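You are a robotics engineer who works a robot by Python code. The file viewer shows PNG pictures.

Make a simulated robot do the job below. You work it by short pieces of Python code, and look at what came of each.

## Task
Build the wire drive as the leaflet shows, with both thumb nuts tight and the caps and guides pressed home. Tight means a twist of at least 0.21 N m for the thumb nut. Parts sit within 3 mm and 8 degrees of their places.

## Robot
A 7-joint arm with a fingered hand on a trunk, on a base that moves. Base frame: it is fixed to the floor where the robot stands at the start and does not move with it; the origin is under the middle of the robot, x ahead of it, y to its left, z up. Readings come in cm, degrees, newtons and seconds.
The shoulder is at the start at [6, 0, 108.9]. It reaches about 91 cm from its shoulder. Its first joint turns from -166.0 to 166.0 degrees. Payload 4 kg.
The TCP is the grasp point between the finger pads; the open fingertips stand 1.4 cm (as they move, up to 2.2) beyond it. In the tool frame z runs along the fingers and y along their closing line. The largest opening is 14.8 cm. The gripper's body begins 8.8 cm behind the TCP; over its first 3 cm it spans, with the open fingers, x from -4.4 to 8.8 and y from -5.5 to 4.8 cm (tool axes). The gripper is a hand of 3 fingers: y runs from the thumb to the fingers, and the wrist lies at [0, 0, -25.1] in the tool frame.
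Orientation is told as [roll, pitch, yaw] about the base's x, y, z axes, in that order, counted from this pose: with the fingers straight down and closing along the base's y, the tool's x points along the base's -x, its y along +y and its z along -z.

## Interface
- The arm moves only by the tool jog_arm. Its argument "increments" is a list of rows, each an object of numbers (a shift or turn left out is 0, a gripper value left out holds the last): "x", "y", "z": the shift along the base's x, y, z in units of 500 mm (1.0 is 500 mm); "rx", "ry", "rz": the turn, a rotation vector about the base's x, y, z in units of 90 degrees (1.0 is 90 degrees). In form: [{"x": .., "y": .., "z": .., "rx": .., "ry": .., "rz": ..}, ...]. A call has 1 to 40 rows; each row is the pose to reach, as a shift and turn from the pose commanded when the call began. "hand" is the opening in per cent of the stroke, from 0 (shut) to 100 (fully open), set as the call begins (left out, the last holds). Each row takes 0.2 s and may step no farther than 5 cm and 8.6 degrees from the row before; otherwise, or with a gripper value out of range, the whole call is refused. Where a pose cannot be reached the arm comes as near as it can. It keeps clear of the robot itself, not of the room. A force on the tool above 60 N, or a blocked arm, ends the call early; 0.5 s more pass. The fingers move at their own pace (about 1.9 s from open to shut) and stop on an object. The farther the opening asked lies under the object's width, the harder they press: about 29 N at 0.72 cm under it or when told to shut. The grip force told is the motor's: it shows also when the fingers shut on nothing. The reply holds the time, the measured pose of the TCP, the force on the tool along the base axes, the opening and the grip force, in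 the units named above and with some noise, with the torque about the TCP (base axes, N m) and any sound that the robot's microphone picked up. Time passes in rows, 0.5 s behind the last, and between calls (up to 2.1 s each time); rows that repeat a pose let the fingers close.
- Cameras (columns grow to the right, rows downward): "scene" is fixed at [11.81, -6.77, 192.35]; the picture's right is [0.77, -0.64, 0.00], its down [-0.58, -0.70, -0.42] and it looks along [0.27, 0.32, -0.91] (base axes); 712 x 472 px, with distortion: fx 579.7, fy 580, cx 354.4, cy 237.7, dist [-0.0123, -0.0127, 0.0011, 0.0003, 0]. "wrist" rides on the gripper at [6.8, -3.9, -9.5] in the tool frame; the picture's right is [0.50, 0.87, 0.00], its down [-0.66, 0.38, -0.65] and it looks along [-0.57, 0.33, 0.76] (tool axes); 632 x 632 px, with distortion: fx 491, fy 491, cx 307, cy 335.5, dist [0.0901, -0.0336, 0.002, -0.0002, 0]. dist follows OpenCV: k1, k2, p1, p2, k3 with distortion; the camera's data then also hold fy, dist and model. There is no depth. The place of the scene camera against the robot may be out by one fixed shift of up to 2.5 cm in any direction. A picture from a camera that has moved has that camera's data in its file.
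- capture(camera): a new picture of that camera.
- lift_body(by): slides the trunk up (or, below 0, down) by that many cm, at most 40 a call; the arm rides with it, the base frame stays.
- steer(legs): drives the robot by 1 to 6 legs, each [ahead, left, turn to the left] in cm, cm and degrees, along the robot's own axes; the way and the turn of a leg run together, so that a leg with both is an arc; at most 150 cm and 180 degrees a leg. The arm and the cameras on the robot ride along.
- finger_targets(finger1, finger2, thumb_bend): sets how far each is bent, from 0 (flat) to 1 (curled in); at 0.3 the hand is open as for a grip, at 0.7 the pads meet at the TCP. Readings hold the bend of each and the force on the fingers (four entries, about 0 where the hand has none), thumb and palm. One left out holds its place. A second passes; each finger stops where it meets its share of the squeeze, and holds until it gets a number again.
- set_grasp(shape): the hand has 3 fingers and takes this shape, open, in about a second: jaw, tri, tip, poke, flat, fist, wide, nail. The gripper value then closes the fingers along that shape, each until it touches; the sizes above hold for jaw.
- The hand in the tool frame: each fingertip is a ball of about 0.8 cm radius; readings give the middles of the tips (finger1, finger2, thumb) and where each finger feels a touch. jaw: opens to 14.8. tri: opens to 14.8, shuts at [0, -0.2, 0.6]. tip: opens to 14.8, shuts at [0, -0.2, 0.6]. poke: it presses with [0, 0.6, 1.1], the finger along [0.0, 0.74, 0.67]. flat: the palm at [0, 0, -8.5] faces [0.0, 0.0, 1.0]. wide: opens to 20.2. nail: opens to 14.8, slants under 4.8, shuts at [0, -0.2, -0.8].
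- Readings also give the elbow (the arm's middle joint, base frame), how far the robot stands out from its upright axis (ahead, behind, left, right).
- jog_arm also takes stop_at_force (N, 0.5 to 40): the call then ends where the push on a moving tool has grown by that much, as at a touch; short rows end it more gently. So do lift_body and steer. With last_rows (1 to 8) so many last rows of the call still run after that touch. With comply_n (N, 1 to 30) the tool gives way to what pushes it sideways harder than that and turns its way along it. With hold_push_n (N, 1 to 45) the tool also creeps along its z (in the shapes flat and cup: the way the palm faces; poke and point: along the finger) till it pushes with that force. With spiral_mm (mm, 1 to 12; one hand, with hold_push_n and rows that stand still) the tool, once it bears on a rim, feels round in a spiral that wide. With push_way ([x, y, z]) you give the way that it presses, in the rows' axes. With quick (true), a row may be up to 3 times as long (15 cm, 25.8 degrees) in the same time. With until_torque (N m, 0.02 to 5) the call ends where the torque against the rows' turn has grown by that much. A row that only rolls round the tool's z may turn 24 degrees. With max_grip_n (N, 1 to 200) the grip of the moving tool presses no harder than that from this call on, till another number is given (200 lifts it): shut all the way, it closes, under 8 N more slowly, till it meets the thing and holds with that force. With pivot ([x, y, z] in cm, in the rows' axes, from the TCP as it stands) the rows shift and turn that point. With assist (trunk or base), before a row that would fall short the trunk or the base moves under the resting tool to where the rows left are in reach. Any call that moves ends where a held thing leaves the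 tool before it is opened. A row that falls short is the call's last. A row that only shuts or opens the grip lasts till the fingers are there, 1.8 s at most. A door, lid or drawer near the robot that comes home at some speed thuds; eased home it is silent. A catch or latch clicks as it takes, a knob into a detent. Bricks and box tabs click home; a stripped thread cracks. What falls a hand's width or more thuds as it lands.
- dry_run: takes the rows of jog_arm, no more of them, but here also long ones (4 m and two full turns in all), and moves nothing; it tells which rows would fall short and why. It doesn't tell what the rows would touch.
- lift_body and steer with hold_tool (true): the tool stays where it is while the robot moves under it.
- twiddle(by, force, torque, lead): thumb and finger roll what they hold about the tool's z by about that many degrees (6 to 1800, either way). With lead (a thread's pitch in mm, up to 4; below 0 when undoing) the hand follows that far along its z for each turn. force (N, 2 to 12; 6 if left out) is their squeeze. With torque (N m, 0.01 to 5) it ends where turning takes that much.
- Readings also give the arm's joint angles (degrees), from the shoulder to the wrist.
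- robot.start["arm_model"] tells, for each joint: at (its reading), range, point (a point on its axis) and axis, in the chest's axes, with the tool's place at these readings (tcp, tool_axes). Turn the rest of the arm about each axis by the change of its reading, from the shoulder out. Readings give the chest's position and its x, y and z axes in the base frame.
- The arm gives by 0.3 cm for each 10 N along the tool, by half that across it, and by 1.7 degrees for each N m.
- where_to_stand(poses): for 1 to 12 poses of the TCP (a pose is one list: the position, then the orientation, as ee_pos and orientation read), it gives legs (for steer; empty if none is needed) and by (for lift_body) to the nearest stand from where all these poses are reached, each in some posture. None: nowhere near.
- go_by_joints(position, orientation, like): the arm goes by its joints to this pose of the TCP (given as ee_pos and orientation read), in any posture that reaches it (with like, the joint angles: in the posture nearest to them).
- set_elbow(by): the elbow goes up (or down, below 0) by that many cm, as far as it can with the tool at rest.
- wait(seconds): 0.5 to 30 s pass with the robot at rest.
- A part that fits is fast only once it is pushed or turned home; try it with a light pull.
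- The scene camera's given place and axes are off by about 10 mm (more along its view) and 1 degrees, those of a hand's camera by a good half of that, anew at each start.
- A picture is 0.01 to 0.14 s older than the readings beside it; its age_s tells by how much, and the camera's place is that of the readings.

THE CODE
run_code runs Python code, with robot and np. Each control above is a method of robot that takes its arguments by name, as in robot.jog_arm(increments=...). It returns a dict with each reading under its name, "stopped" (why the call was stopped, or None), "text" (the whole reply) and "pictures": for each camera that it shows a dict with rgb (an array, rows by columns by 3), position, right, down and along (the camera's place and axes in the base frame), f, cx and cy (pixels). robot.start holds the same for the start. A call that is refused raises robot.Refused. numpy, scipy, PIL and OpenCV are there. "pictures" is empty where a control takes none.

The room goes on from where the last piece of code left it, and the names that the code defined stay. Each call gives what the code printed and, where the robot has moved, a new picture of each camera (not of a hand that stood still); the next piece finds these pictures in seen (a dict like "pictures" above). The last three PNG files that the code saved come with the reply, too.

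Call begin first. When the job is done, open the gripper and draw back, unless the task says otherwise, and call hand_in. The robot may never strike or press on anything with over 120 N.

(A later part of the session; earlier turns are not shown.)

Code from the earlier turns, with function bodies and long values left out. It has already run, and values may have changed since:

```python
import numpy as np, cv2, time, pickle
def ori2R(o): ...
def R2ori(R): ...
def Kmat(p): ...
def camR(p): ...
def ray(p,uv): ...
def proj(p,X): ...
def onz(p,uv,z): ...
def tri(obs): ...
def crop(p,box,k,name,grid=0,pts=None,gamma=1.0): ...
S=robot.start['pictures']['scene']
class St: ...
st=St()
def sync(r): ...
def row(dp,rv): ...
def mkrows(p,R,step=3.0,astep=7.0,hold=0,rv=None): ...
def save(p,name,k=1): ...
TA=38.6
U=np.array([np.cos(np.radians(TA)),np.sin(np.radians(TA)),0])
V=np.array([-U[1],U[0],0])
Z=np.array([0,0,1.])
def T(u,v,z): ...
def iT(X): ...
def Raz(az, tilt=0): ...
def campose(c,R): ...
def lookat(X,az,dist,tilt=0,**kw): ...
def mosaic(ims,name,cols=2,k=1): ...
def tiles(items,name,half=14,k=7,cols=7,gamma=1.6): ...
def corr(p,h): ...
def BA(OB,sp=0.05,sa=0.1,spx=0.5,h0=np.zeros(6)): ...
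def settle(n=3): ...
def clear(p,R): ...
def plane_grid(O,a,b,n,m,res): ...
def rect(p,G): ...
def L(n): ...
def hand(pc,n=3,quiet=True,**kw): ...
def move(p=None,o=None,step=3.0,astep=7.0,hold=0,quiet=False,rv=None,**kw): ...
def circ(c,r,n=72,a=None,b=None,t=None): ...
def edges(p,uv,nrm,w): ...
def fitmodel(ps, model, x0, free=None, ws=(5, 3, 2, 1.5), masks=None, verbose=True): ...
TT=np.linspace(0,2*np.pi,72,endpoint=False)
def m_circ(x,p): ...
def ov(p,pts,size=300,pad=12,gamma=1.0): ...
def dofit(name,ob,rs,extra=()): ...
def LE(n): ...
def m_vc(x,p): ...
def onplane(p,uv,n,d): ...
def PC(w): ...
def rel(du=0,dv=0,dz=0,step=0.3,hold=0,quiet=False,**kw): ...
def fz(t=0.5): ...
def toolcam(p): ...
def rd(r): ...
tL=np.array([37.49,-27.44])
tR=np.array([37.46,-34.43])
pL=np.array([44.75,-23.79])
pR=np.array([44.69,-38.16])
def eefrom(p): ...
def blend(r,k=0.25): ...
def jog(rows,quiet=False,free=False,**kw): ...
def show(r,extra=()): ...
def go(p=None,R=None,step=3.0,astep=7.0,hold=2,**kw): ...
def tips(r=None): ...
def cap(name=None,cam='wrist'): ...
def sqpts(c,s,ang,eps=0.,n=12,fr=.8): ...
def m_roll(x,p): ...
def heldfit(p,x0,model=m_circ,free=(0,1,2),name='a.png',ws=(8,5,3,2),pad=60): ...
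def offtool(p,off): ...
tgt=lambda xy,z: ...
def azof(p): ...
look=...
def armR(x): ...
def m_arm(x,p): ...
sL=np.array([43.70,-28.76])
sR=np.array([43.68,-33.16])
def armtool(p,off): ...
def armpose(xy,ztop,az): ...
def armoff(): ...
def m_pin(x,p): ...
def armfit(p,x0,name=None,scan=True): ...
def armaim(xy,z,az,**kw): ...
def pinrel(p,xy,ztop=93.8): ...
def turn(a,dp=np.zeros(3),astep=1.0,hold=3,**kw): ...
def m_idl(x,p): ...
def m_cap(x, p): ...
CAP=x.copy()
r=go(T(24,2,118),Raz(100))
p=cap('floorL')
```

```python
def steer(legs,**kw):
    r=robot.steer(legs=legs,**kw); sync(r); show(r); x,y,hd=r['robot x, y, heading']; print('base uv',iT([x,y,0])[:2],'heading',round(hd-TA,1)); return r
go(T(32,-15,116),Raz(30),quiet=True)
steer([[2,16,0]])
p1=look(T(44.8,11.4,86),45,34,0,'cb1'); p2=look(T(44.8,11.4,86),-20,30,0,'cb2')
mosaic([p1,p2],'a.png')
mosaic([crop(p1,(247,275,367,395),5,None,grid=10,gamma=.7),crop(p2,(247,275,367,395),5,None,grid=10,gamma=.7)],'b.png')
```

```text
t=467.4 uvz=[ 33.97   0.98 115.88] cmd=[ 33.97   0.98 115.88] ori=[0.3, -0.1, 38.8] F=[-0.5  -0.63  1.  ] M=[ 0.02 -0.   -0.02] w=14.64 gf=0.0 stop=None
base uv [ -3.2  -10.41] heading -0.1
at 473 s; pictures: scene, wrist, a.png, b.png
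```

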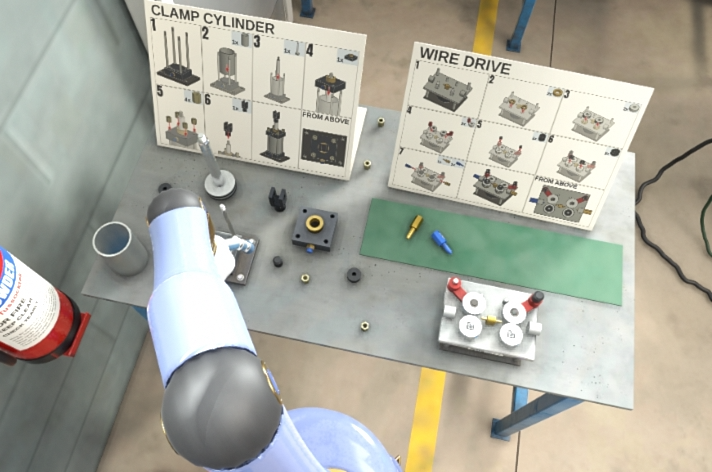

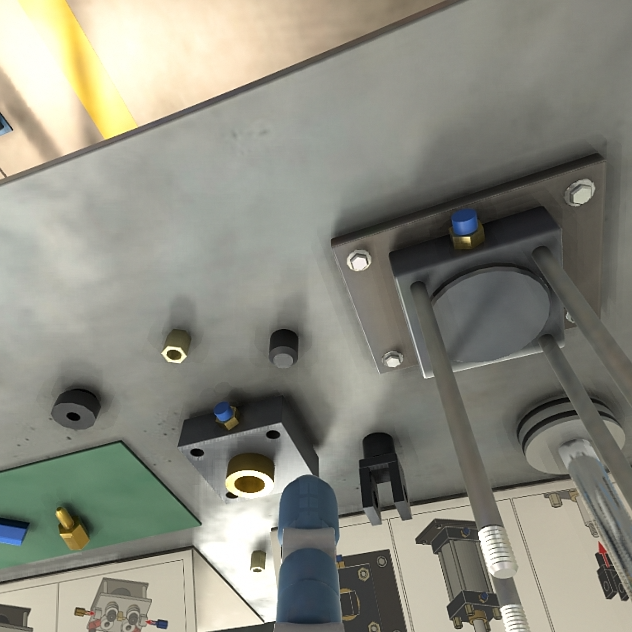

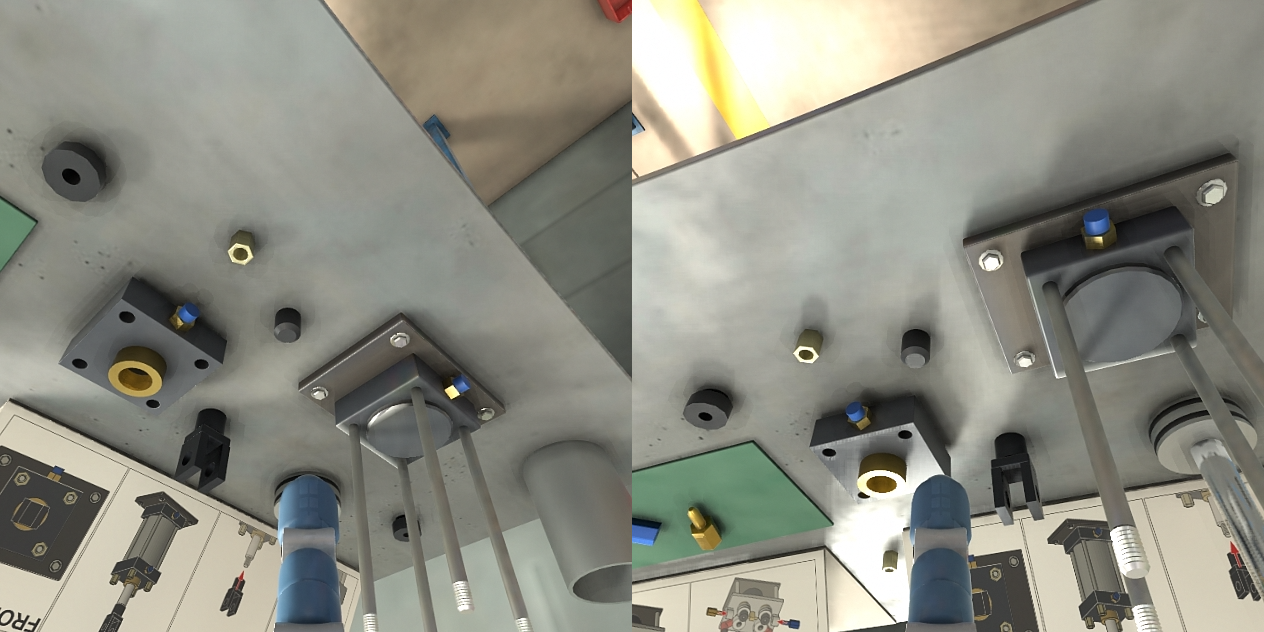

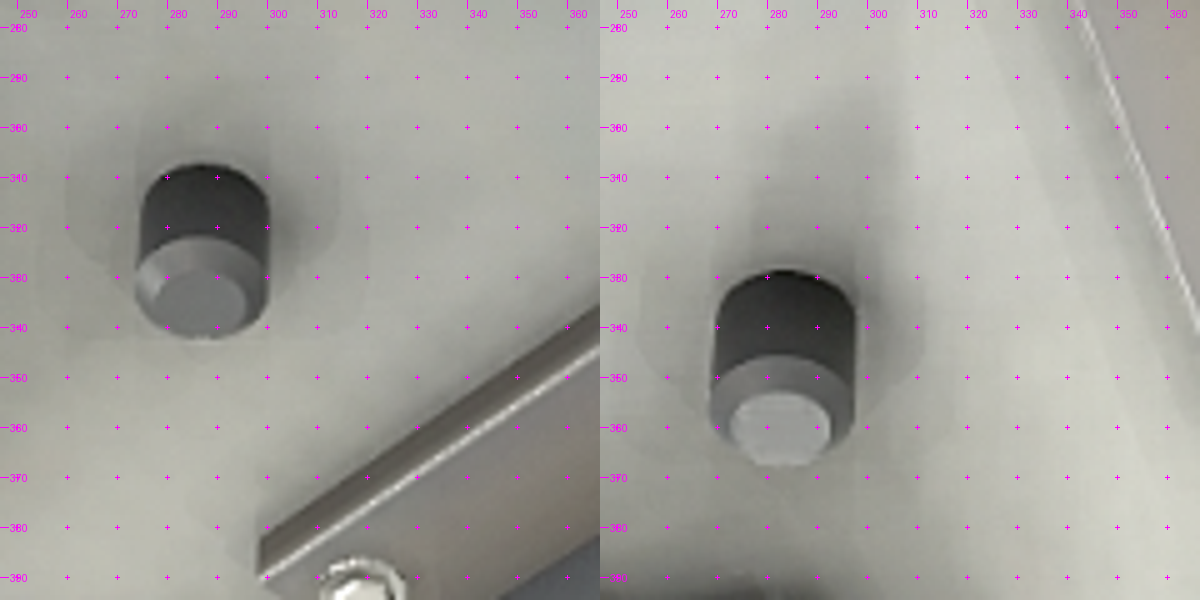

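```python
for n,a,b in [('capB',(286.6,335.3),(282.7,360.3)),('rodFR',(462,607),(502,571)),('headFL',(226,346),(284,403)),('headFR',(122,305),(178,444)),('fit',(190,311),(223,410)),('plateFR',(401,316),(333,242)),('plateBR',(298,390),(381,373)),('brass',(241,253),(174,354)),('nutB',(71,176),(73,416)),('clevis',(200,487),(385,515))]:
    X,e=tri([(p1,a),(p2,b)]); print(n,iT(X),e)
X,e=tri([(p1,(286.6,335.3)),(p2,(282.7,360.3))]); cB=iT(X)
print('nutA',iT(onz(p1,(403,530),86.3)))
```

```text
capB [45.13  9.54 86.73] [0.048, 0.048]
rodFR [ 41.66  18.21 101.75] [0.0, 0.0]
headFL [49.54  7.79 85.83] [0.042, 0.042]
headFR [49.4   0.35 87.73] [0.285, 0.285]
fit [48.26  3.96 86.42] [0.021, 0.021]
plateFR [39.36 14.68 85.18] [0.07, 0.07]
plateBR [49.37 14.67 85.52] [0.006, 0.006]
brass [42.63  3.49 86.44] [0.025, 0.025]
nutB [45.29 -5.53 86.47] [0.043, 0.043]
clevis [56.87 12.39 91.2 ] [0.249, 0.249]
nutA [55.76 35.52 86.3 ]
at 473 s; pictures: none, as the robot has not moved
```

```python
go(T(35,9.5,106),Raz(30),hand=PC(3.0),quiet=True,hold=6)
go(T(*cB[:2],106),Raz(30),quiet=True,hold=0)
go(T(*cB[:2],89.5),Raz(30),step=.8,stop_at_force=4)
p=cap('cb3'); off=heldfit(p,[0,0,-2.6,*CAP[3:7],0,0],m_cap,free=(0,1,2))
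```

```text
t=483.9 uvz=[45.15  9.58 89.49] cmd=[45.14  9.55 89.5 ] ori=[-0.3, 0.0, 38.7] Fm=[ 0.18 -0.12 -0.09] M=[0. 0. 0.] w=2.96 gf=0.1 stop=None
   fit [45.13  9.6  86.76  0.6   0.89  0.3   1.9   0.    0.  ] med res 0.07 n 129
  offset from TCP (uvz) [ 0.01  0.07 -2.68] cam az 30.19
at 484 s; pictures: scene, wrist, a.png
```

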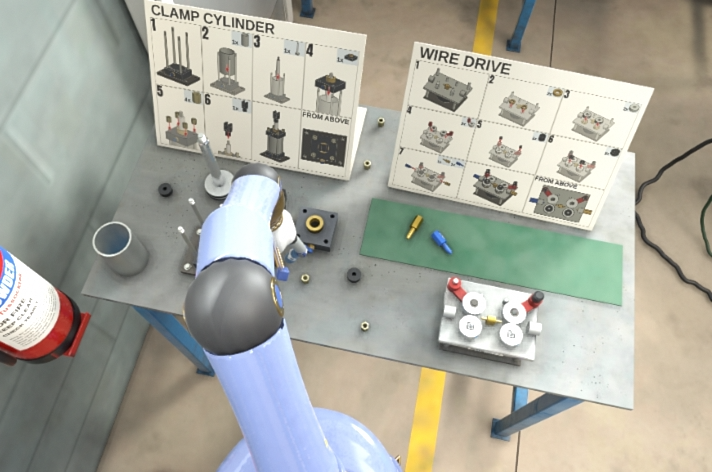

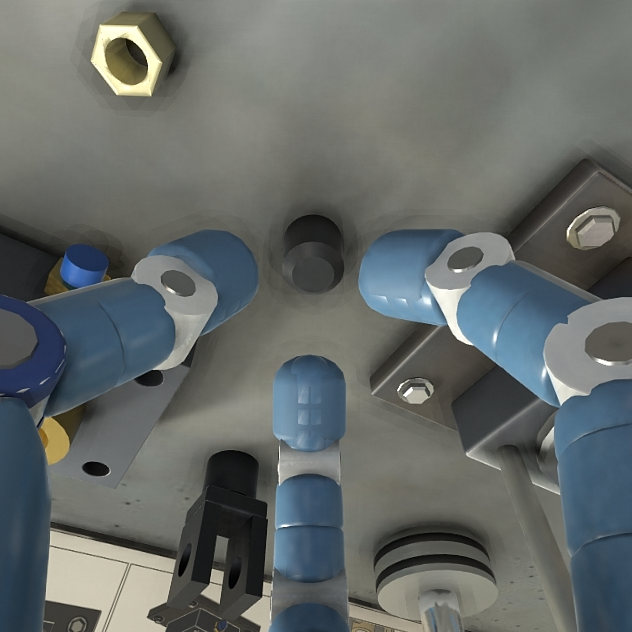

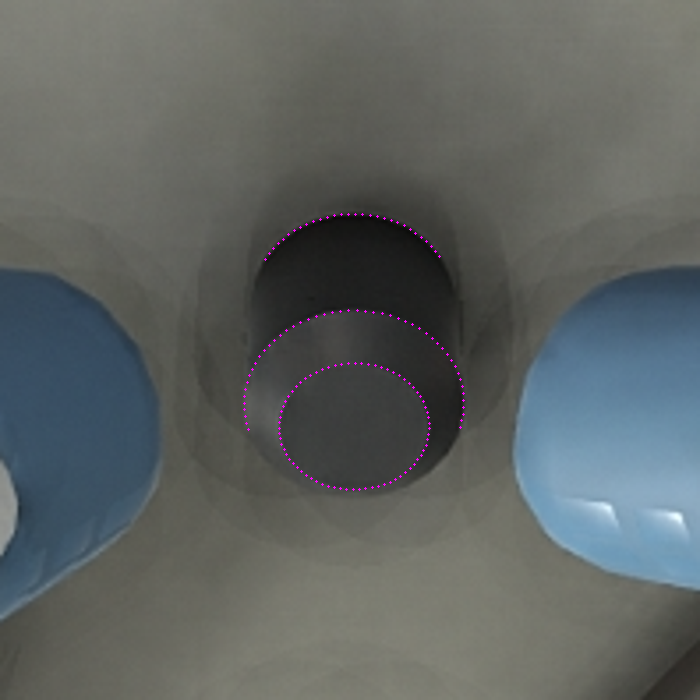

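```python
r=move(T(45.14,9.6,86.55),step=.2,hold=2,stop_at_force=2.5); tips()
r=hand(0,n=8,max_grip_n=15,quiet=False); tips()
r=rel(dz=1.5,step=.3,hold=2); tips()
p=cap('cb4'); off=heldfit(p,[0,0,.3,*CAP[3:7],0,0],m_cap,free=(0,1,2,7,8),name=None)
assert abs(off[2]-.3)<.3
rel(dz=16,step=1.0,quiet=True,stop_at_force=5)
go(T(*pL,103),Raz(30),step=2.5,quiet=True,hold=0)
go(T(*(pL-off[:2]),99),Raz(30),step=.8,stop_at_force=3,hold=4)
p=cap('cb5'); off=heldfit(p,off,m_cap,free=(0,1,2,7,8),name=None)
xp=fitmodel([p],m_circ,[*pL,93.31,1.1],free=[0,1],ws=(14,10,6,4,2)); xq=fitmodel([p],m_circ,[*xp[:2],94.52,.38],free=[0,1],ws=(4,2)); e=iT(p['ee']); print('hub rel',xp[:2]-e[:2],'pin rel',xq[:2]-e[:2],e)
xx=off.copy();xx[:3]+=e; ov(p,np.vstack([m_cap(xx,p)[0],m_circ(xp,p)[0],m_circ(xq,p)[0]]),900,20).save('a.png')
```

```text
t=487.5 uvz=[45.14  9.45 86.62] cmd=[45.14  9.6  86.55] ori=[-0.3, 0.0, 38.7] Fm=[-0.33  0.28 -0.13] M=[-0.01 -0.02  0.01] w=2.96 gf=0.0 stop=None
   tips [[2.0, 1.1, 0.59], [-2.05, 1.28, 0.65], [0.05, -2.32, 0.65]] ff [0.0, 0.0, 0.0, 0.0, 0.0, 0.0] touch None
t=490.1 uvz=[45.14  9.45 86.63] cmd=[45.14  9.6  86.55] ori=[-0.3, 0.0, 38.7] Fm=[0.01 0.04 0.11] M=[ 0.01 -0.02  0.  ] w=1.22 gf=14.4 stop=None
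   tips [[1.13, 0.69, 0.48], [-1.29, 0.87, 0.43], [-0.04, -1.25, 0.54]] ff [13.5, 13.4, 0.1, 0.1, 13.5, 0.0] touch [[0.67, 0.43, 0.52], [-0.9, 0.46, 0.44], [-0.01, -0.7, 0.52]]
t=491.6 uvz=[45.07  9.48 88.02] cmd=[45.14  9.6  88.05] ori=[-0.3, 0.0, 38.7] Fm=[0.08 0.23 0.45] M=[-0.01 -0.03  0.  ] w=1.22 gf=15.6 stop=None
   tips [[1.13, 0.69, 0.48], [-1.29, 0.87, 0.43], [-0.04, -1.25, 0.54]] ff [13.4, 13.5, 0.1, 0.1, 13.5, 0.1] touch [[0.6, 0.53, 0.55], [-0.93, 0.5, 0.51], [0.04, -0.73, 0.49]]
   fit [45.12  9.61 88.4   0.6   0.89  0.3   1.9  -0.28  0.  ] med res 0.21 n 127
  offset from TCP (uvz) [0.08 0.1  0.34] cam az 30.14
t=504.2 uvz=[ 44.58 -24.12  99.05] cmd=[ 44.65 -23.95  99.01] ori=[0.3, 0.1, 38.7] Fm=[-0.13 -0.14 -0.02] M=[ 0.02 -0.    0.02] w=1.26 gf=15.5 stop=None
   fit [ 44.78 -23.92  99.53   0.6    0.89   0.3    1.9   -0.79  -1.04] med res 0.2 n 129
  offset from TCP (uvz) [0.08 0.08 0.34] cam az 30.09
   fit [ 45.02 -23.74  93.31   1.1 ] med res 0.23 n 72
   fit [ 45.   -23.72  94.52   0.38] med res 0.09 n 71
hub rel [0.32 0.26] pin rel [0.29 0.28] [ 44.71 -24.    99.19]
at 504 s; pictures: scene, wrist, a.png
```

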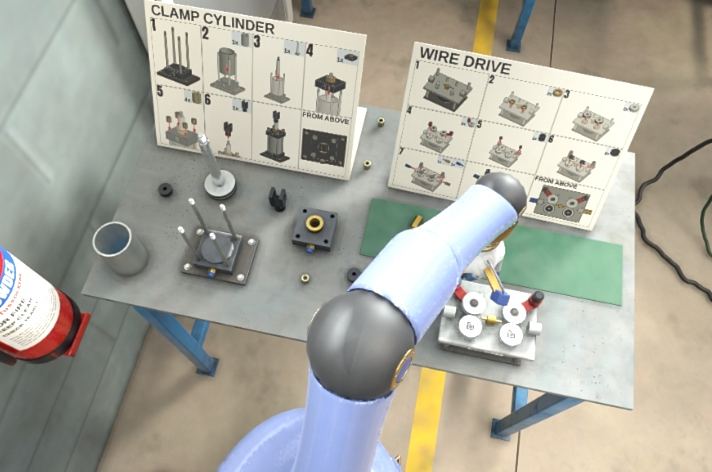

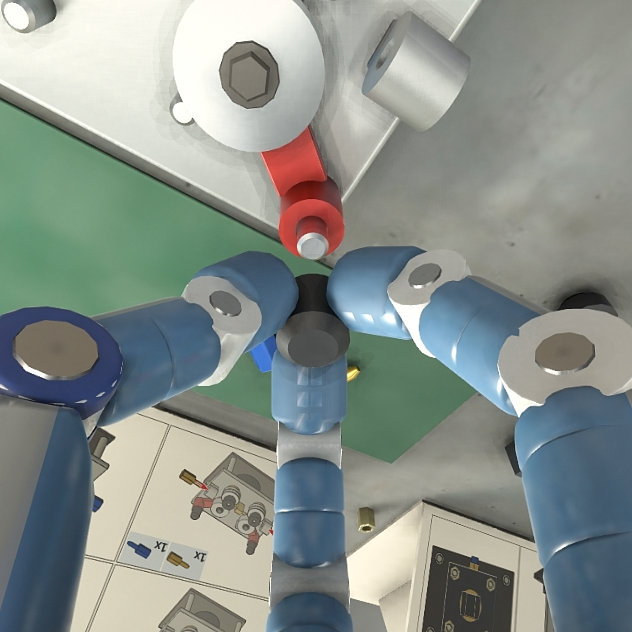

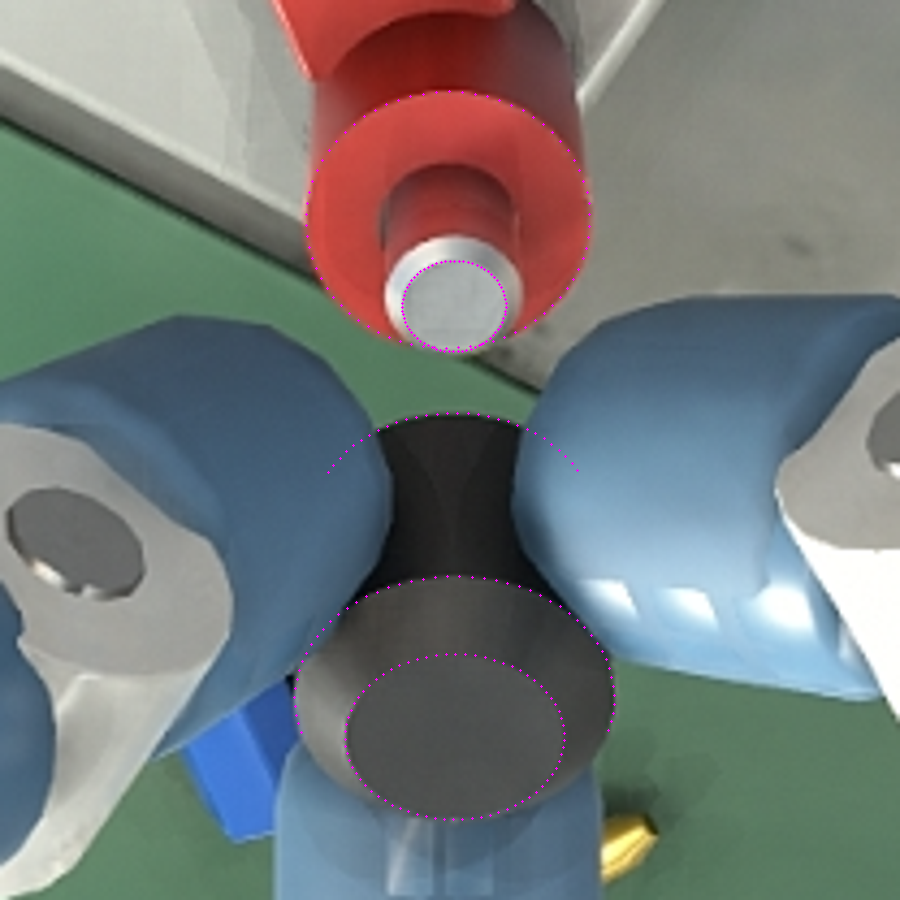

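```python
FE=dict(pL=(*pL,94.52,.38),pR=(*pR,94.52,.38),sL=(*sL,92.73,.28),sR=(*sR,92.73,.28),tL=(*tL,94.82,.3),tR=(*tR,94.82,.3),rL=(*tL,93.31,1.93),rR=(*tR,93.31,1.93),hL=(*pL,93.31,1.1),hR=(*pR,93.31,1.1))
def locate(p,names,x0=(0,0,0),name=None,ws=(8,5,3,2)):
    def m(x,p_):
        f=lambda e: np.vstack([circ(T(*(np.array(FE[n][:3])+x)),FE[n][3],t=TT[::2]+e) for n in names]); return f(0),f(.01)
    x=fitmodel([p],m,x0,ws=ws)
    if name: ov(p,m(x,p)[0],900,20).save(name)
    true=iT(p['ee'])-x; print('  TCP in drive frame',true,'cmd',iT(p['cmd'][0]),'diff',true-iT(p['cmd'][0])); return true
true=locate(p,['pL','sL','sR'],(.2,.05,0),'a.png')
n=np.radians(off[7:9]); bot=off[:2]-1.9*n; d=pL-true[:2]-bot; print(d)
rel(d[0],d[1],-1.2,step=.3,hold=3,stop_at_force=3)
p=cap('cb6'); off=heldfit(p,off,m_cap,free=(0,1,2,7,8),name=None); true=locate(p,['pL','sL'],(.1,.05,0),'b.png')
bot=off[:2]-1.9*np.radians(off[7:9]); d=pL-true[:2]-bot; print(d)
```

```text
fit [0.15 0.01 0.18] med res 0.21 n 94
  TCP in drive frame [ 44.55 -24.01  99.01] cmd [ 44.65 -23.95  99.01] diff [-0.1  -0.06 -0.  ]
[0.1  0.11]
t=506.0 uvz=[ 44.66 -23.89  97.92] cmd=[ 44.75 -23.84  97.81] ori=[0.3, 0.1, 38.7] Fm=[ 0.2  -0.02  0.09] M=[-0.03 -0.   -0.02] w=1.26 gf=14.8 stop=None
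   fit [ 44.74 -23.73  98.14   0.6    0.89   0.3    1.9   -0.5   -1.1 ] med res 0.22 n 125
  offset from TCP (uvz) [0.07 0.08 0.36] cam az 30.12
   fit [-0.05  0.06  0.03] med res 0.16 n 61
  TCP in drive frame [ 44.73 -23.86  97.75] cmd [ 44.75 -23.84  97.81] diff [-0.02 -0.02 -0.06]
[-0.06 -0.04]
at 506 s; pictures: scene, wrist, a.png, b.png
```

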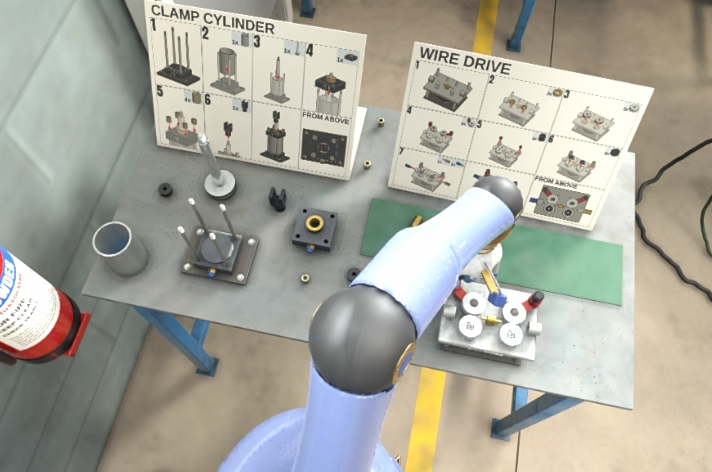

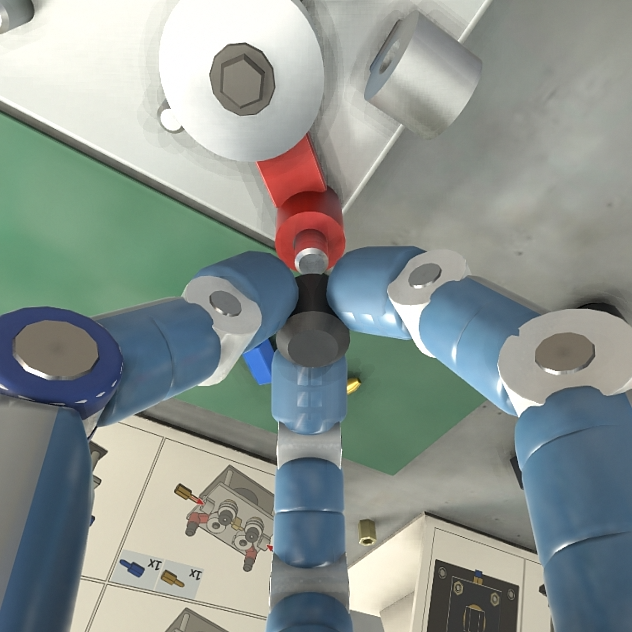

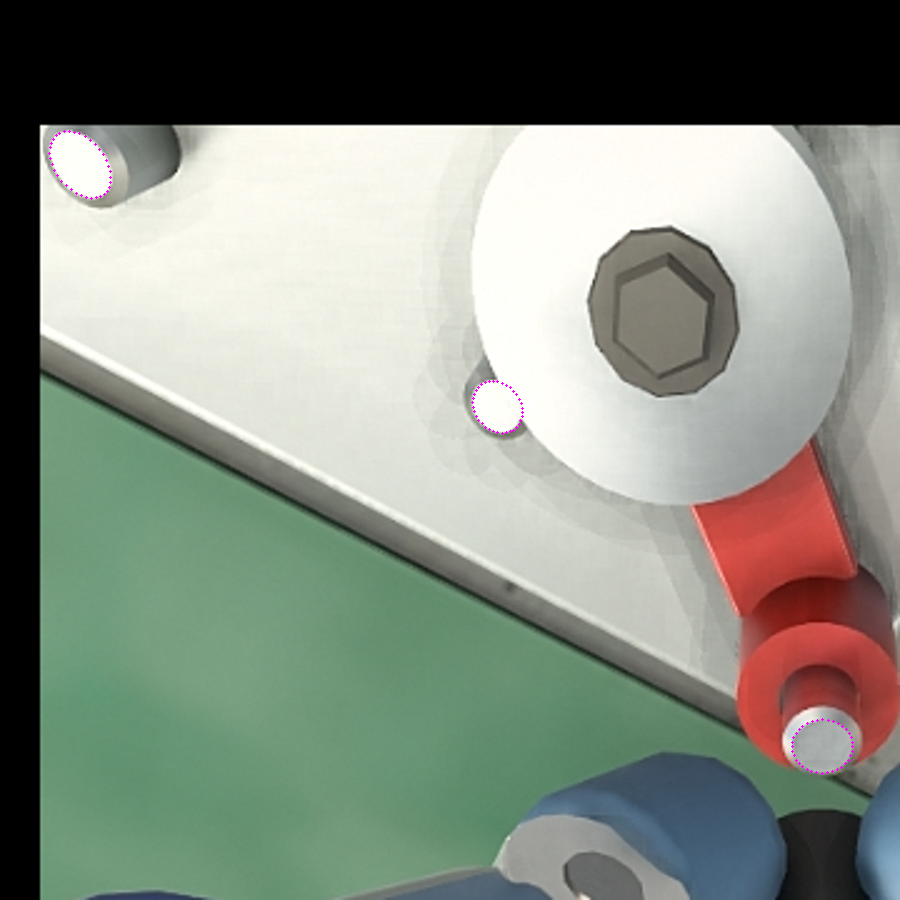

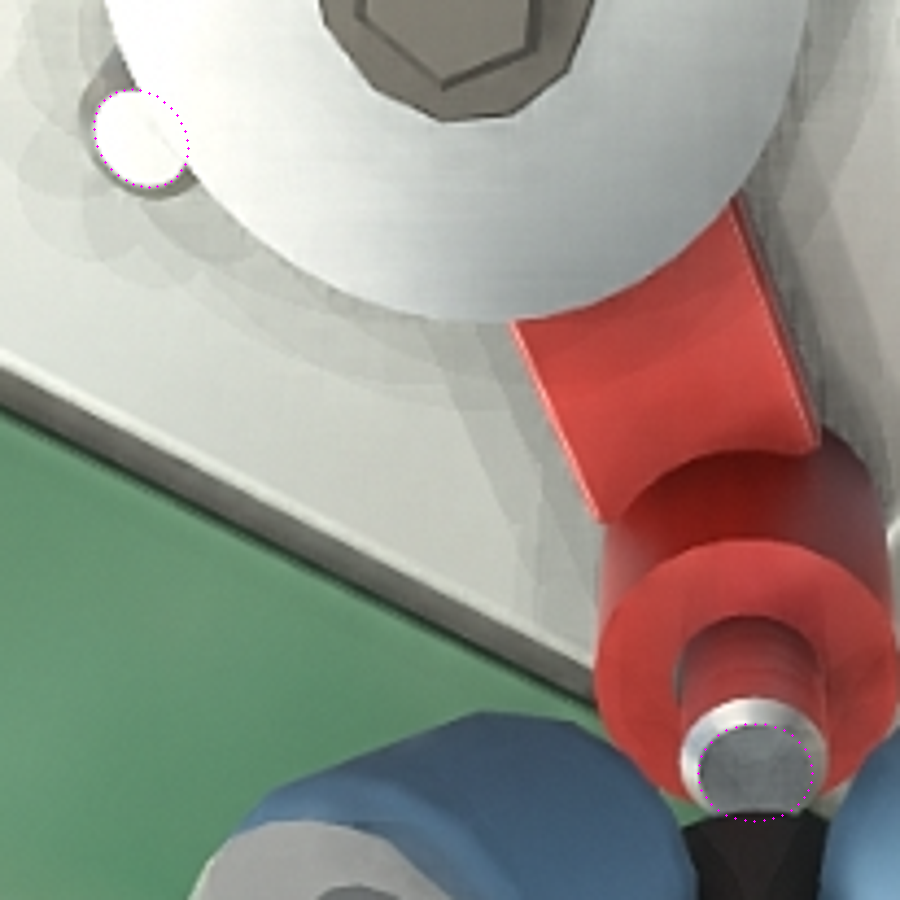

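```python
x=fitmodel([L('cb5')],m_circ,[41.85,-27.5,93.49,2.0],free=[0,1,2]); print('left idler',x[:3]-np.array([.15,.01,.18]))
rel(-.04,-.03,-1.4,step=.3,hold=2,stop_at_force=3)
r=rel(dz=-1.65,step=.06,stop_at_force=8); tips(); print(fz())
z=iT(st.r['ee_pos'])[2]
if z<95.15:
    for i in range(6):
        r=rel(dz=-.12,step=.04,hold=3,stop_at_force=12,max_grip_n=22)
        if iT(r.get('mean force',r['ft_force']))[2]>13: break
p=cap('cb7'); off=heldfit(p,off,m_cap,free=(0,1,2,7,8))
```

```text
fit [ 41.85 -27.53  93.46   2.  ] med res 0.04 n 54
left idler [ 41.7  -27.54  93.28]
t=507.6 uvz=[ 44.65 -23.9   96.43] cmd=[ 44.71 -23.87  96.41] ori=[0.3, 0.1, 38.7] Fm=[0.12 0.02 0.4 ] M=[ 0.02 -0.    0.03] w=1.3 gf=14.7 stop=None
t=513.5 uvz=[ 44.85 -23.91  94.86] cmd=[ 44.71 -23.87  94.76] ori=[0.3, 0.1, 38.7] F=[-0.42 -0.05  1.8 ] M=[-0.03  0.03 -0.03] w=1.3 gf=15.0 stop=None
   tips [[1.28, 0.69, 0.52], [-1.33, 0.75, 0.47], [-0.04, -1.25, 0.54]] ff [13.6, 13.5, 0.0, 0.1, 14.0, 0.0] touch [[0.84, 0.4, 0.45], [-0.9, 0.5, 0.53], [-0.03, -0.71, 0.64]]
[-0.01 -0.14  3.05]
t=515.5 uvz=[ 44.84 -23.92  94.82] cmd=[ 44.71 -23.87  94.64] ori=[0.3, 0.1, 38.7] Fm=[ 0.09 -0.39  3.4 ] M=[ 0.02  0.03 -0.01] w=1.32 gf=22.3 stop=None
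t=517.1 uvz=[ 44.65 -23.73  94.8 ] cmd=[ 44.71 -23.87  94.52] ori=[0.3, 0.1, 38.8] Fm=[1.47 0.48 5.97] M=[-0.02  0.01 -0.01] w=1.32 gf=22.1 stop=None
t=518.7 uvz=[ 44.67 -23.72  94.77] cmd=[ 44.71 -23.87  94.4 ] ori=[0.3, 0.1, 38.7] Fm=[ 0.5  -0.17  8.42] M=[-0.01  0.02  0.  ] w=1.33 gf=22.0 stop=None
t=520.3 uvz=[ 44.68 -23.73  94.75] cmd=[ 44.71 -23.87  94.28] ori=[0.3, 0.0, 38.7] Fm=[-0.11  0.19 10.81] M=[-0.01  0.03 -0.02] w=1.32 gf=23.1 stop=None
   more: {'heard': 'snap'}
t=521.9 uvz=[ 44.73 -23.92  94.78] cmd=[ 44.71 -23.87  94.16] ori=[0.3, 0.0, 38.8] Fm=[ 0.71 -0.08 13.15] M=[-0.03  0.05  0.02] w=1.36 gf=21.4 stop=None
   fit [ 44.78 -23.68  95.27   0.6    0.89   0.3    1.9   -0.06  -0.35] med res 0.21 n 118
  offset from TCP (uvz) [0.08 0.11 0.55] cam az 30.25
at 522 s; pictures: scene, wrist, a.png
```

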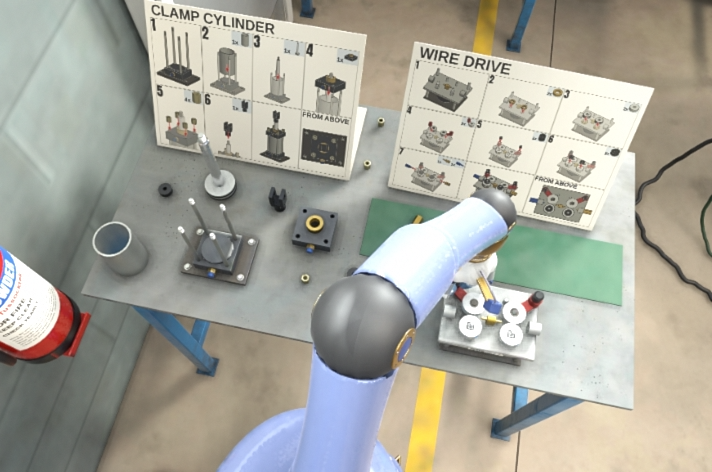

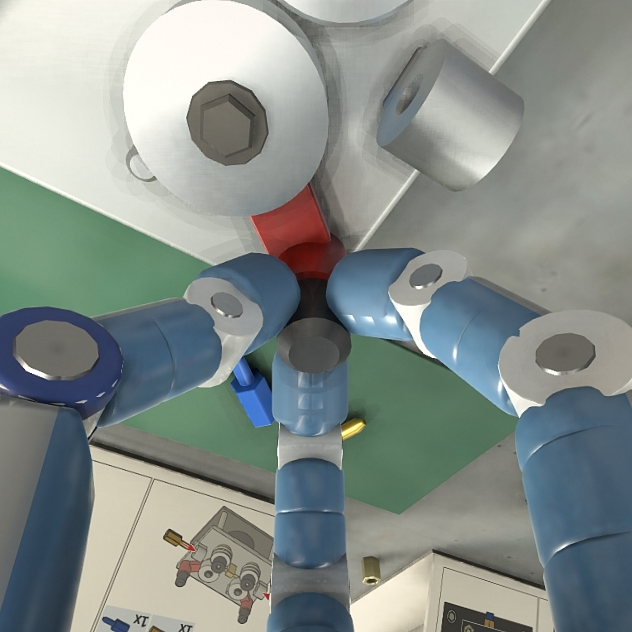

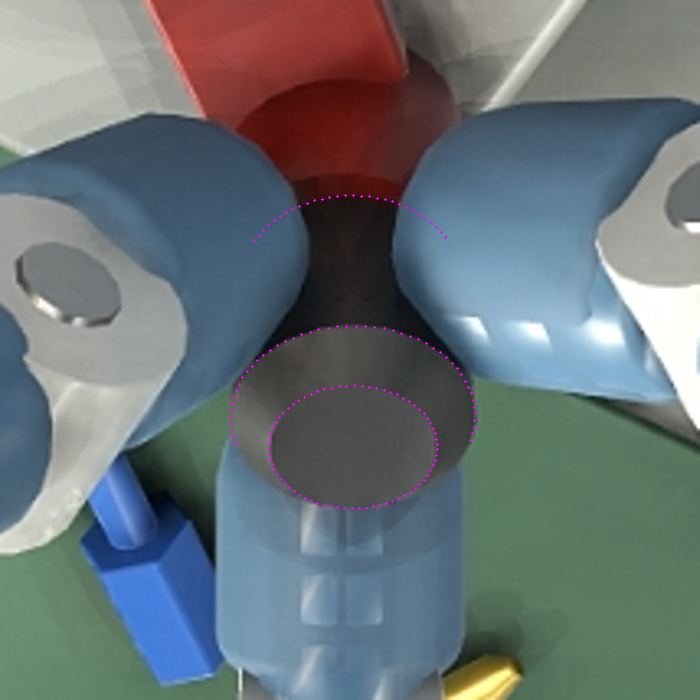

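```python
r=rel(dz=.65,step=.1,hold=3)
r=rel(dz=.17,step=.05,hold=3)
r=rel(dz=-.14,step=.05,hold=2,quiet=True)
r=hand(PC(3.0),n=4,quiet=False)
rel(dz=8,step=.8,quiet=True)
go(T(42,-12,102),Raz(30),hand=PC(4.0),quiet=True,hold=0)
go(T(45.29,-5.53,94),Raz(30),quiet=True,hold=4); p1=cap('nb1')
go(T(45.29,-5.53,89.5),Raz(-30),quiet=True,hold=4,step=1); p2=cap('nb2')
mosaic([crop(p1,(247,130,387,270),5,None,grid=10,gamma=.6),crop(p2,(247,190,387,330),5,None,grid=10,gamma=.6)],'b.png')
```

```text
t=524.0 uvz=[ 44.7  -23.87  94.81] cmd=[ 44.71 -23.87  94.81] ori=[0.3, 0.2, 38.7] Fm=[ 0.25 -0.78  1.01] M=[ 0.01  0.02 -0.01] w=1.4 gf=22.2 stop=None
t=525.5 uvz=[ 44.71 -23.88  94.84] cmd=[ 44.71 -23.87  94.98] ori=[0.3, 0.2, 38.7] Fm=[-0.43 -0.4  -2.47] M=[-0.03 -0.    0.02] w=1.39 gf=22.3 stop=None
t=528.4 uvz=[ 44.72 -23.87  94.82] cmd=[ 44.71 -23.87  94.84] ori=[0.3, 0.1, 38.7] Fm=[-0.19 -0.03  0.36] M=[-0.01 -0.01  0.01] w=3.08 gf=0.1 stop=None
at 537 s; pictures: scene, wrist, b.png
```

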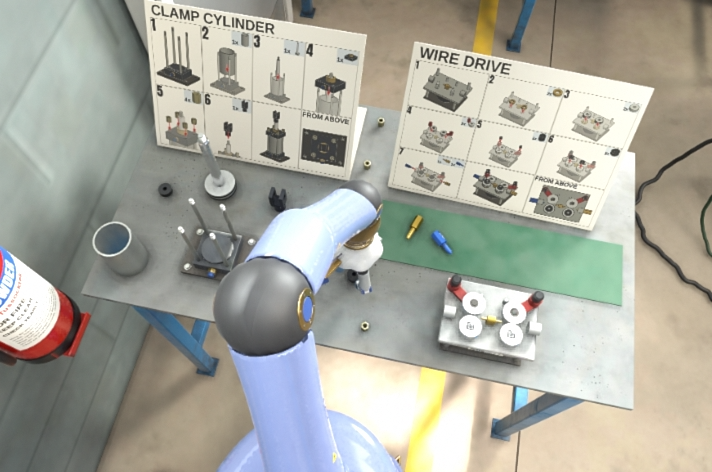

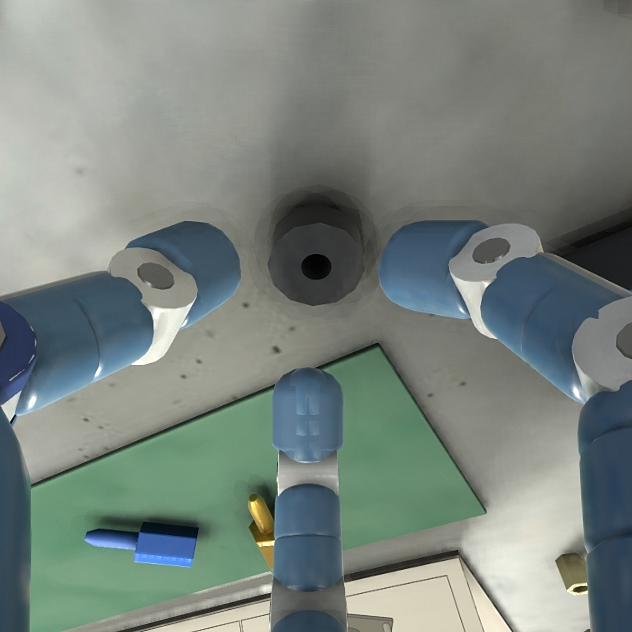

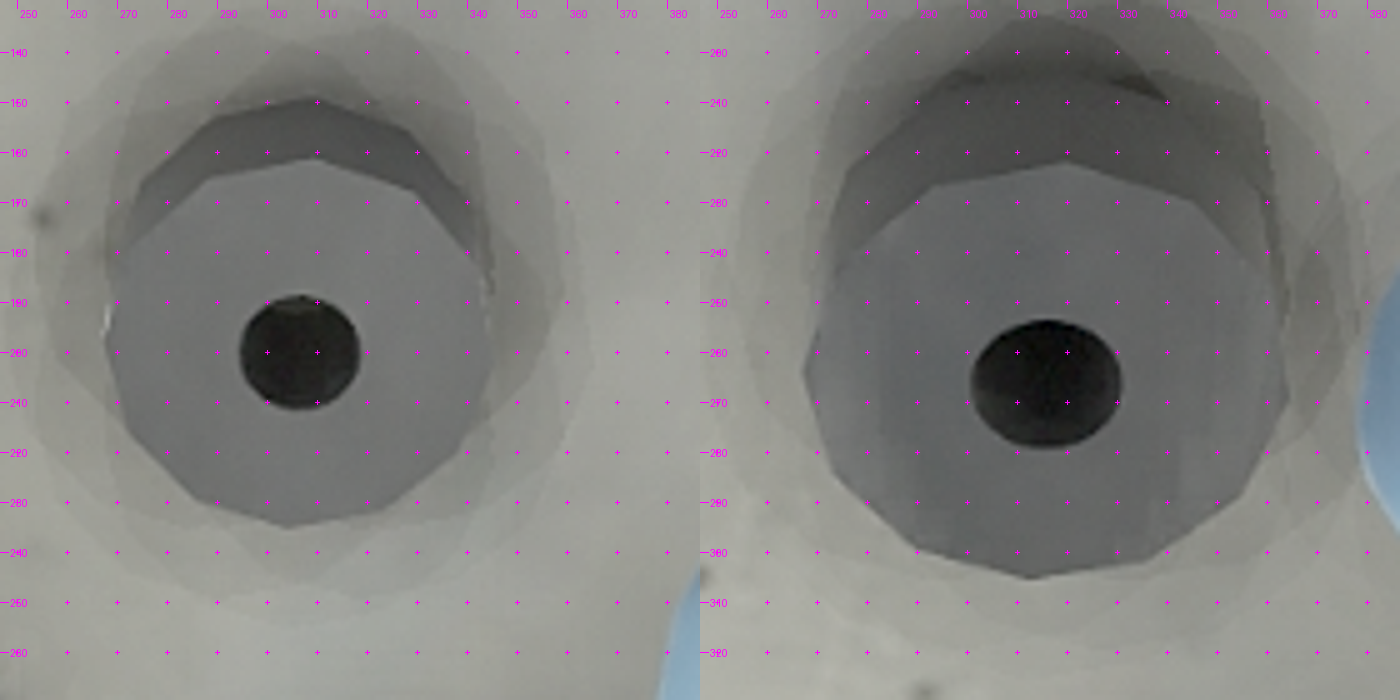

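```python
def m_nut(x,p):
    # top centre(3), apothem, hole r, angle of a flat, height, tilt u, tilt v
    c=T(*x[:3]); n=Z+U*np.radians(x[7])+V*np.radians(x[8]); n/=np.linalg.norm(n); a=U-n*(U@n); a/=np.linalg.norm(a); b=np.cross(n,a)
    w=np.array(p['position'])-c; t0=np.degrees(np.arctan2(w@b,w@a)); k0=int(round((t0-round(x[5]/3)*3)/30))
    def poly(c,ks,e):
        o=[]
        for k in ks:
            t=np.radians(x[5]+30*k); nn=a*np.cos(t)+b*np.sin(t); tt=-a*np.sin(t)+b*np.cos(t); o.append(c+nn*x[3]+(np.linspace(-.28,.28,6)+e)[:,None]*tt)
        return np.vstack(o)
    f=lambda e: np.vstack([poly(c,range(12),e),circ(c,x[4],t=TT+e,a=a,b=b),poly(c-n*x[6],(k0-1,k0,k0+1),e)])
    return f(0),f(.01)
X,e=tri([(p1,(306.6,200)),(p2,(315.8,266.3))]); print(iT(X),e)
v=iT(onz(p2,(312.5,305),X[2])-X); ang=np.degrees(np.arctan2(v[1],v[0]))+15; print(np.linalg.norm(v),ang)
x=fitmodel([p1,p2],m_nut,[*iT(X),1.35,.43,ang,1.5,0,0],free=range(7),ws=(4,3,2)); NUT=x.copy()
mosaic([ov(q,m_nut(x,q)[0],600,gamma=.6) for q in (p1,p2)],'b.png')
```

```text
[45.42 -5.51 86.33] [0.011, 0.011]
1.4216480231338455 -18.083590323908517
   fit [ 45.43  -5.51  86.34   1.37   0.44 -18.48   1.12   0.     0.  ] med res 0.22 n 302
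at 537 s; pictures: b.png
```

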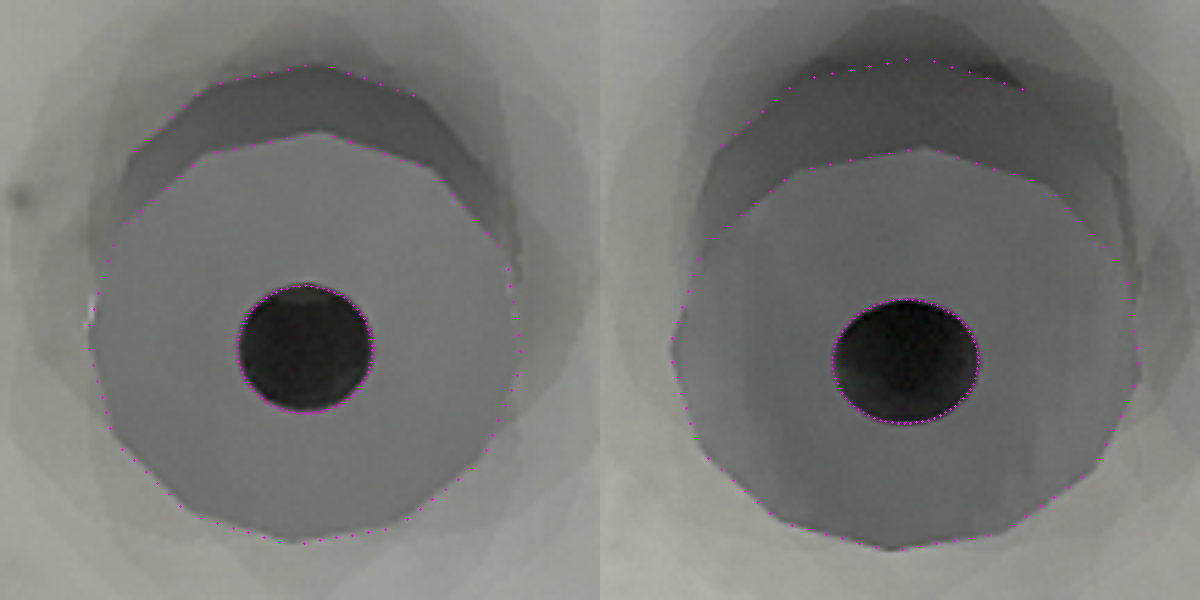

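```python
go(T(45.42,-5.51,88),Raz(11.5),quiet=True,step=.6,hand=PC(3.7))
r=move(T(45.42,-5.51,86.8),step=.3,hold=1,stop_at_force=2.5)
r=rel(dz=-.5,step=.05,stop_at_force=2.2); tips(); print(fz())
rel(dz=.08,hold=1,quiet=True)
r=hand(0,n=8,max_grip_n=12,quiet=False); tips()
r=rel(dz=1.5,step=.3,hold=2); tips()
p=cap('nb3'); off=heldfit(p,[0,0,-.2,*NUT[3:]],m_nut,free=(0,1,2,5,7,8))
```

```text
t=539.4 uvz=[45.33 -5.46 86.75] cmd=[45.42 -5.51 86.8 ] ori=[0.1, 0.1, 20.0] F=[-0.8  -0.52  0.3 ] M=[ 0.04 -0.02 -0.01] w=3.65 gf=0.0 stop=None
t=541.3 uvz=[45.39 -5.37 86.49] cmd=[45.42 -5.51 86.49] ori=[0.1, 0.1, 20.0] F=[ 1.3  -0.14  1.5 ] M=[-0.05 -0.03  0.  ] w=3.65 gf=0.0 stop=stopped in row 7: the force on the tool changed by as much as was asked
   tips [[2.29, 1.25, 0.6], [-2.2, 1.27, 0.63], [0.06, -2.6, 0.53]] ff [0.4, 0.5, 0.0, 0.0, 0.0, 0.0] touch [[2.14, 1.35, 1.46], [-2.22, 1.2, 1.55], None]
[0.23 0.15 0.46]
t=544.5 uvz=[45.53 -5.53 86.6 ] cmd=[45.42 -5.51 86.57] ori=[0.1, 0.1, 20.0] Fm=[ 0.21 -0.    0.04] M=[0.   0.04 0.  ] w=2.3 gf=12.3 stop=None
   tips [[1.63, 1.0, 0.44], [-1.63, 0.9, 0.51], [-0.05, -1.93, 0.64]] ff [10.7, 10.3, 0.1, 0.0, 10.2, 0.0] touch [[1.18, 0.66, 0.64], [-1.18, 0.71, 0.56], [0.08, -1.27, 0.52]]
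t=546.0 uvz=[45.32 -5.6  88.03] cmd=[45.42 -5.51 88.07] ori=[0.1, 0.1, 20.0] Fm=[-0.12 -0.22  0.2 ] M=[ 0.01 -0.01  0.01] w=2.3 gf=12.2 stop=None
   tips [[1.71, 0.92, 0.56], [-1.63, 0.9, 0.51], [-0.05, -1.93, 0.64]] ff [10.7, 9.8, 0.0, 0.0, 10.5, 0.0] touch [[1.21, 0.75, 0.66], [-1.2, 0.52, 0.51], [0.04, -1.31, 0.52]]
   fit [ 45.49  -5.43  88.02   1.37   0.44 -18.25   1.12  -0.69  -1.01] med res 0.05 n 161
  offset from TCP (uvz) [ 0.09  0.01 -0.12] cam az 11.37
at 546 s; pictures: scene, wrist, a.png
```

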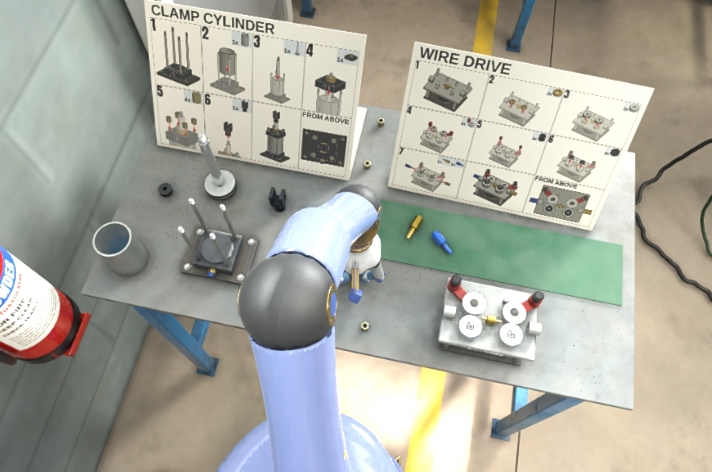

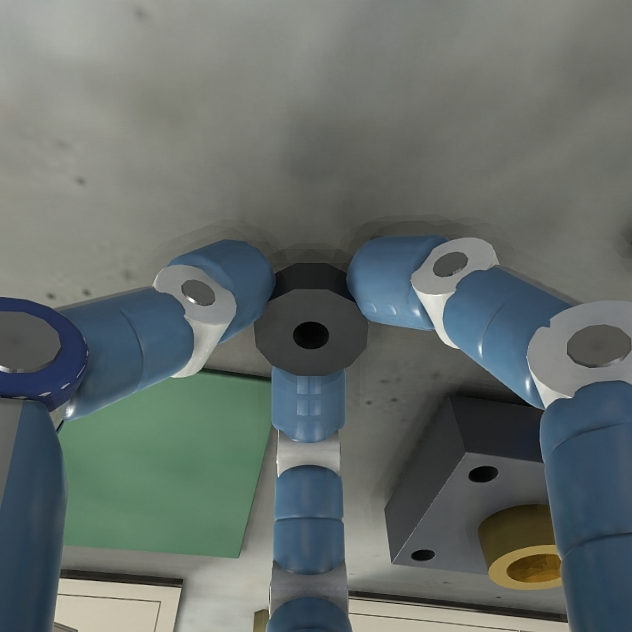

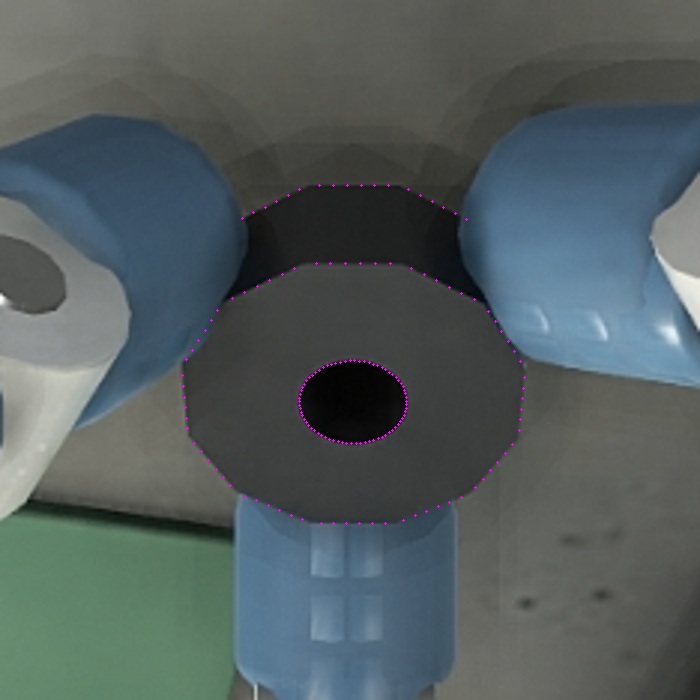

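```python
ot=offtool(p,off); nrel=off[5]-azof(p)
rel(dz=13,step=1.2,quiet=True)
R=Raz(50); o=R@ot
r=go(tgt(tL,101.5),R,step=2.5); print(r['joint angles'],r.get("joints allow a turn about the tool's z of"))
r=go(tgt(tL,98.3),R,step=.7,hold=4,stop_at_force=3)
p=cap('nb4'); off=heldfit(p,[*iT(o),1.37,.44,nrel+50,1.12,0,0],m_nut,free=(0,1,2,5,7,8),name=None)
true=locate(p,['tL','rL','tR','rR'],name='a.png'); d=tL-true[:2]-(off[:2]-1.4*np.radians(off[7:9])); print(d)
```

```text
t=551.1 uvz=[ 37.51 -27.51 101.47] cmd=[ 37.44 -27.51 101.49] ori=[0.3, -0.3, 58.2] Fm=[-0.2  -0.41 -0.44] M=[0.03 0.   0.01] w=2.36 gf=11.9 stop=None
[-0.4, 12.2, -30.5, 112.9, 7.7, 56.6, -143.2] [360.0, -30.0]
t=553.4 uvz=[ 37.48 -27.47  98.24] cmd=[ 37.44 -27.5   98.28] ori=[0.1, -0.3, 58.7] Fm=[ 0.23 -0.   -0.11] M=[-0.01  0.05  0.  ] w=2.36 gf=11.7 stop=None
   fit [ 37.37 -27.38  98.18   1.37   0.44  20.14   1.12  -0.66  -0.54] med res 0.05 n 162
  offset from TCP (uvz) [ 0.07  0.08 -0.11] cam az 50.13
   fit [ 0.05  0.02 -0.26] med res 0.36 n 116
  TCP in drive frame [ 37.25 -27.48  98.55] cmd [ 37.44 -27.5   98.28] diff [-0.18  0.02  0.26]
[ 0.15 -0.06]
at 553 s; pictures: scene, wrist, a.png
```

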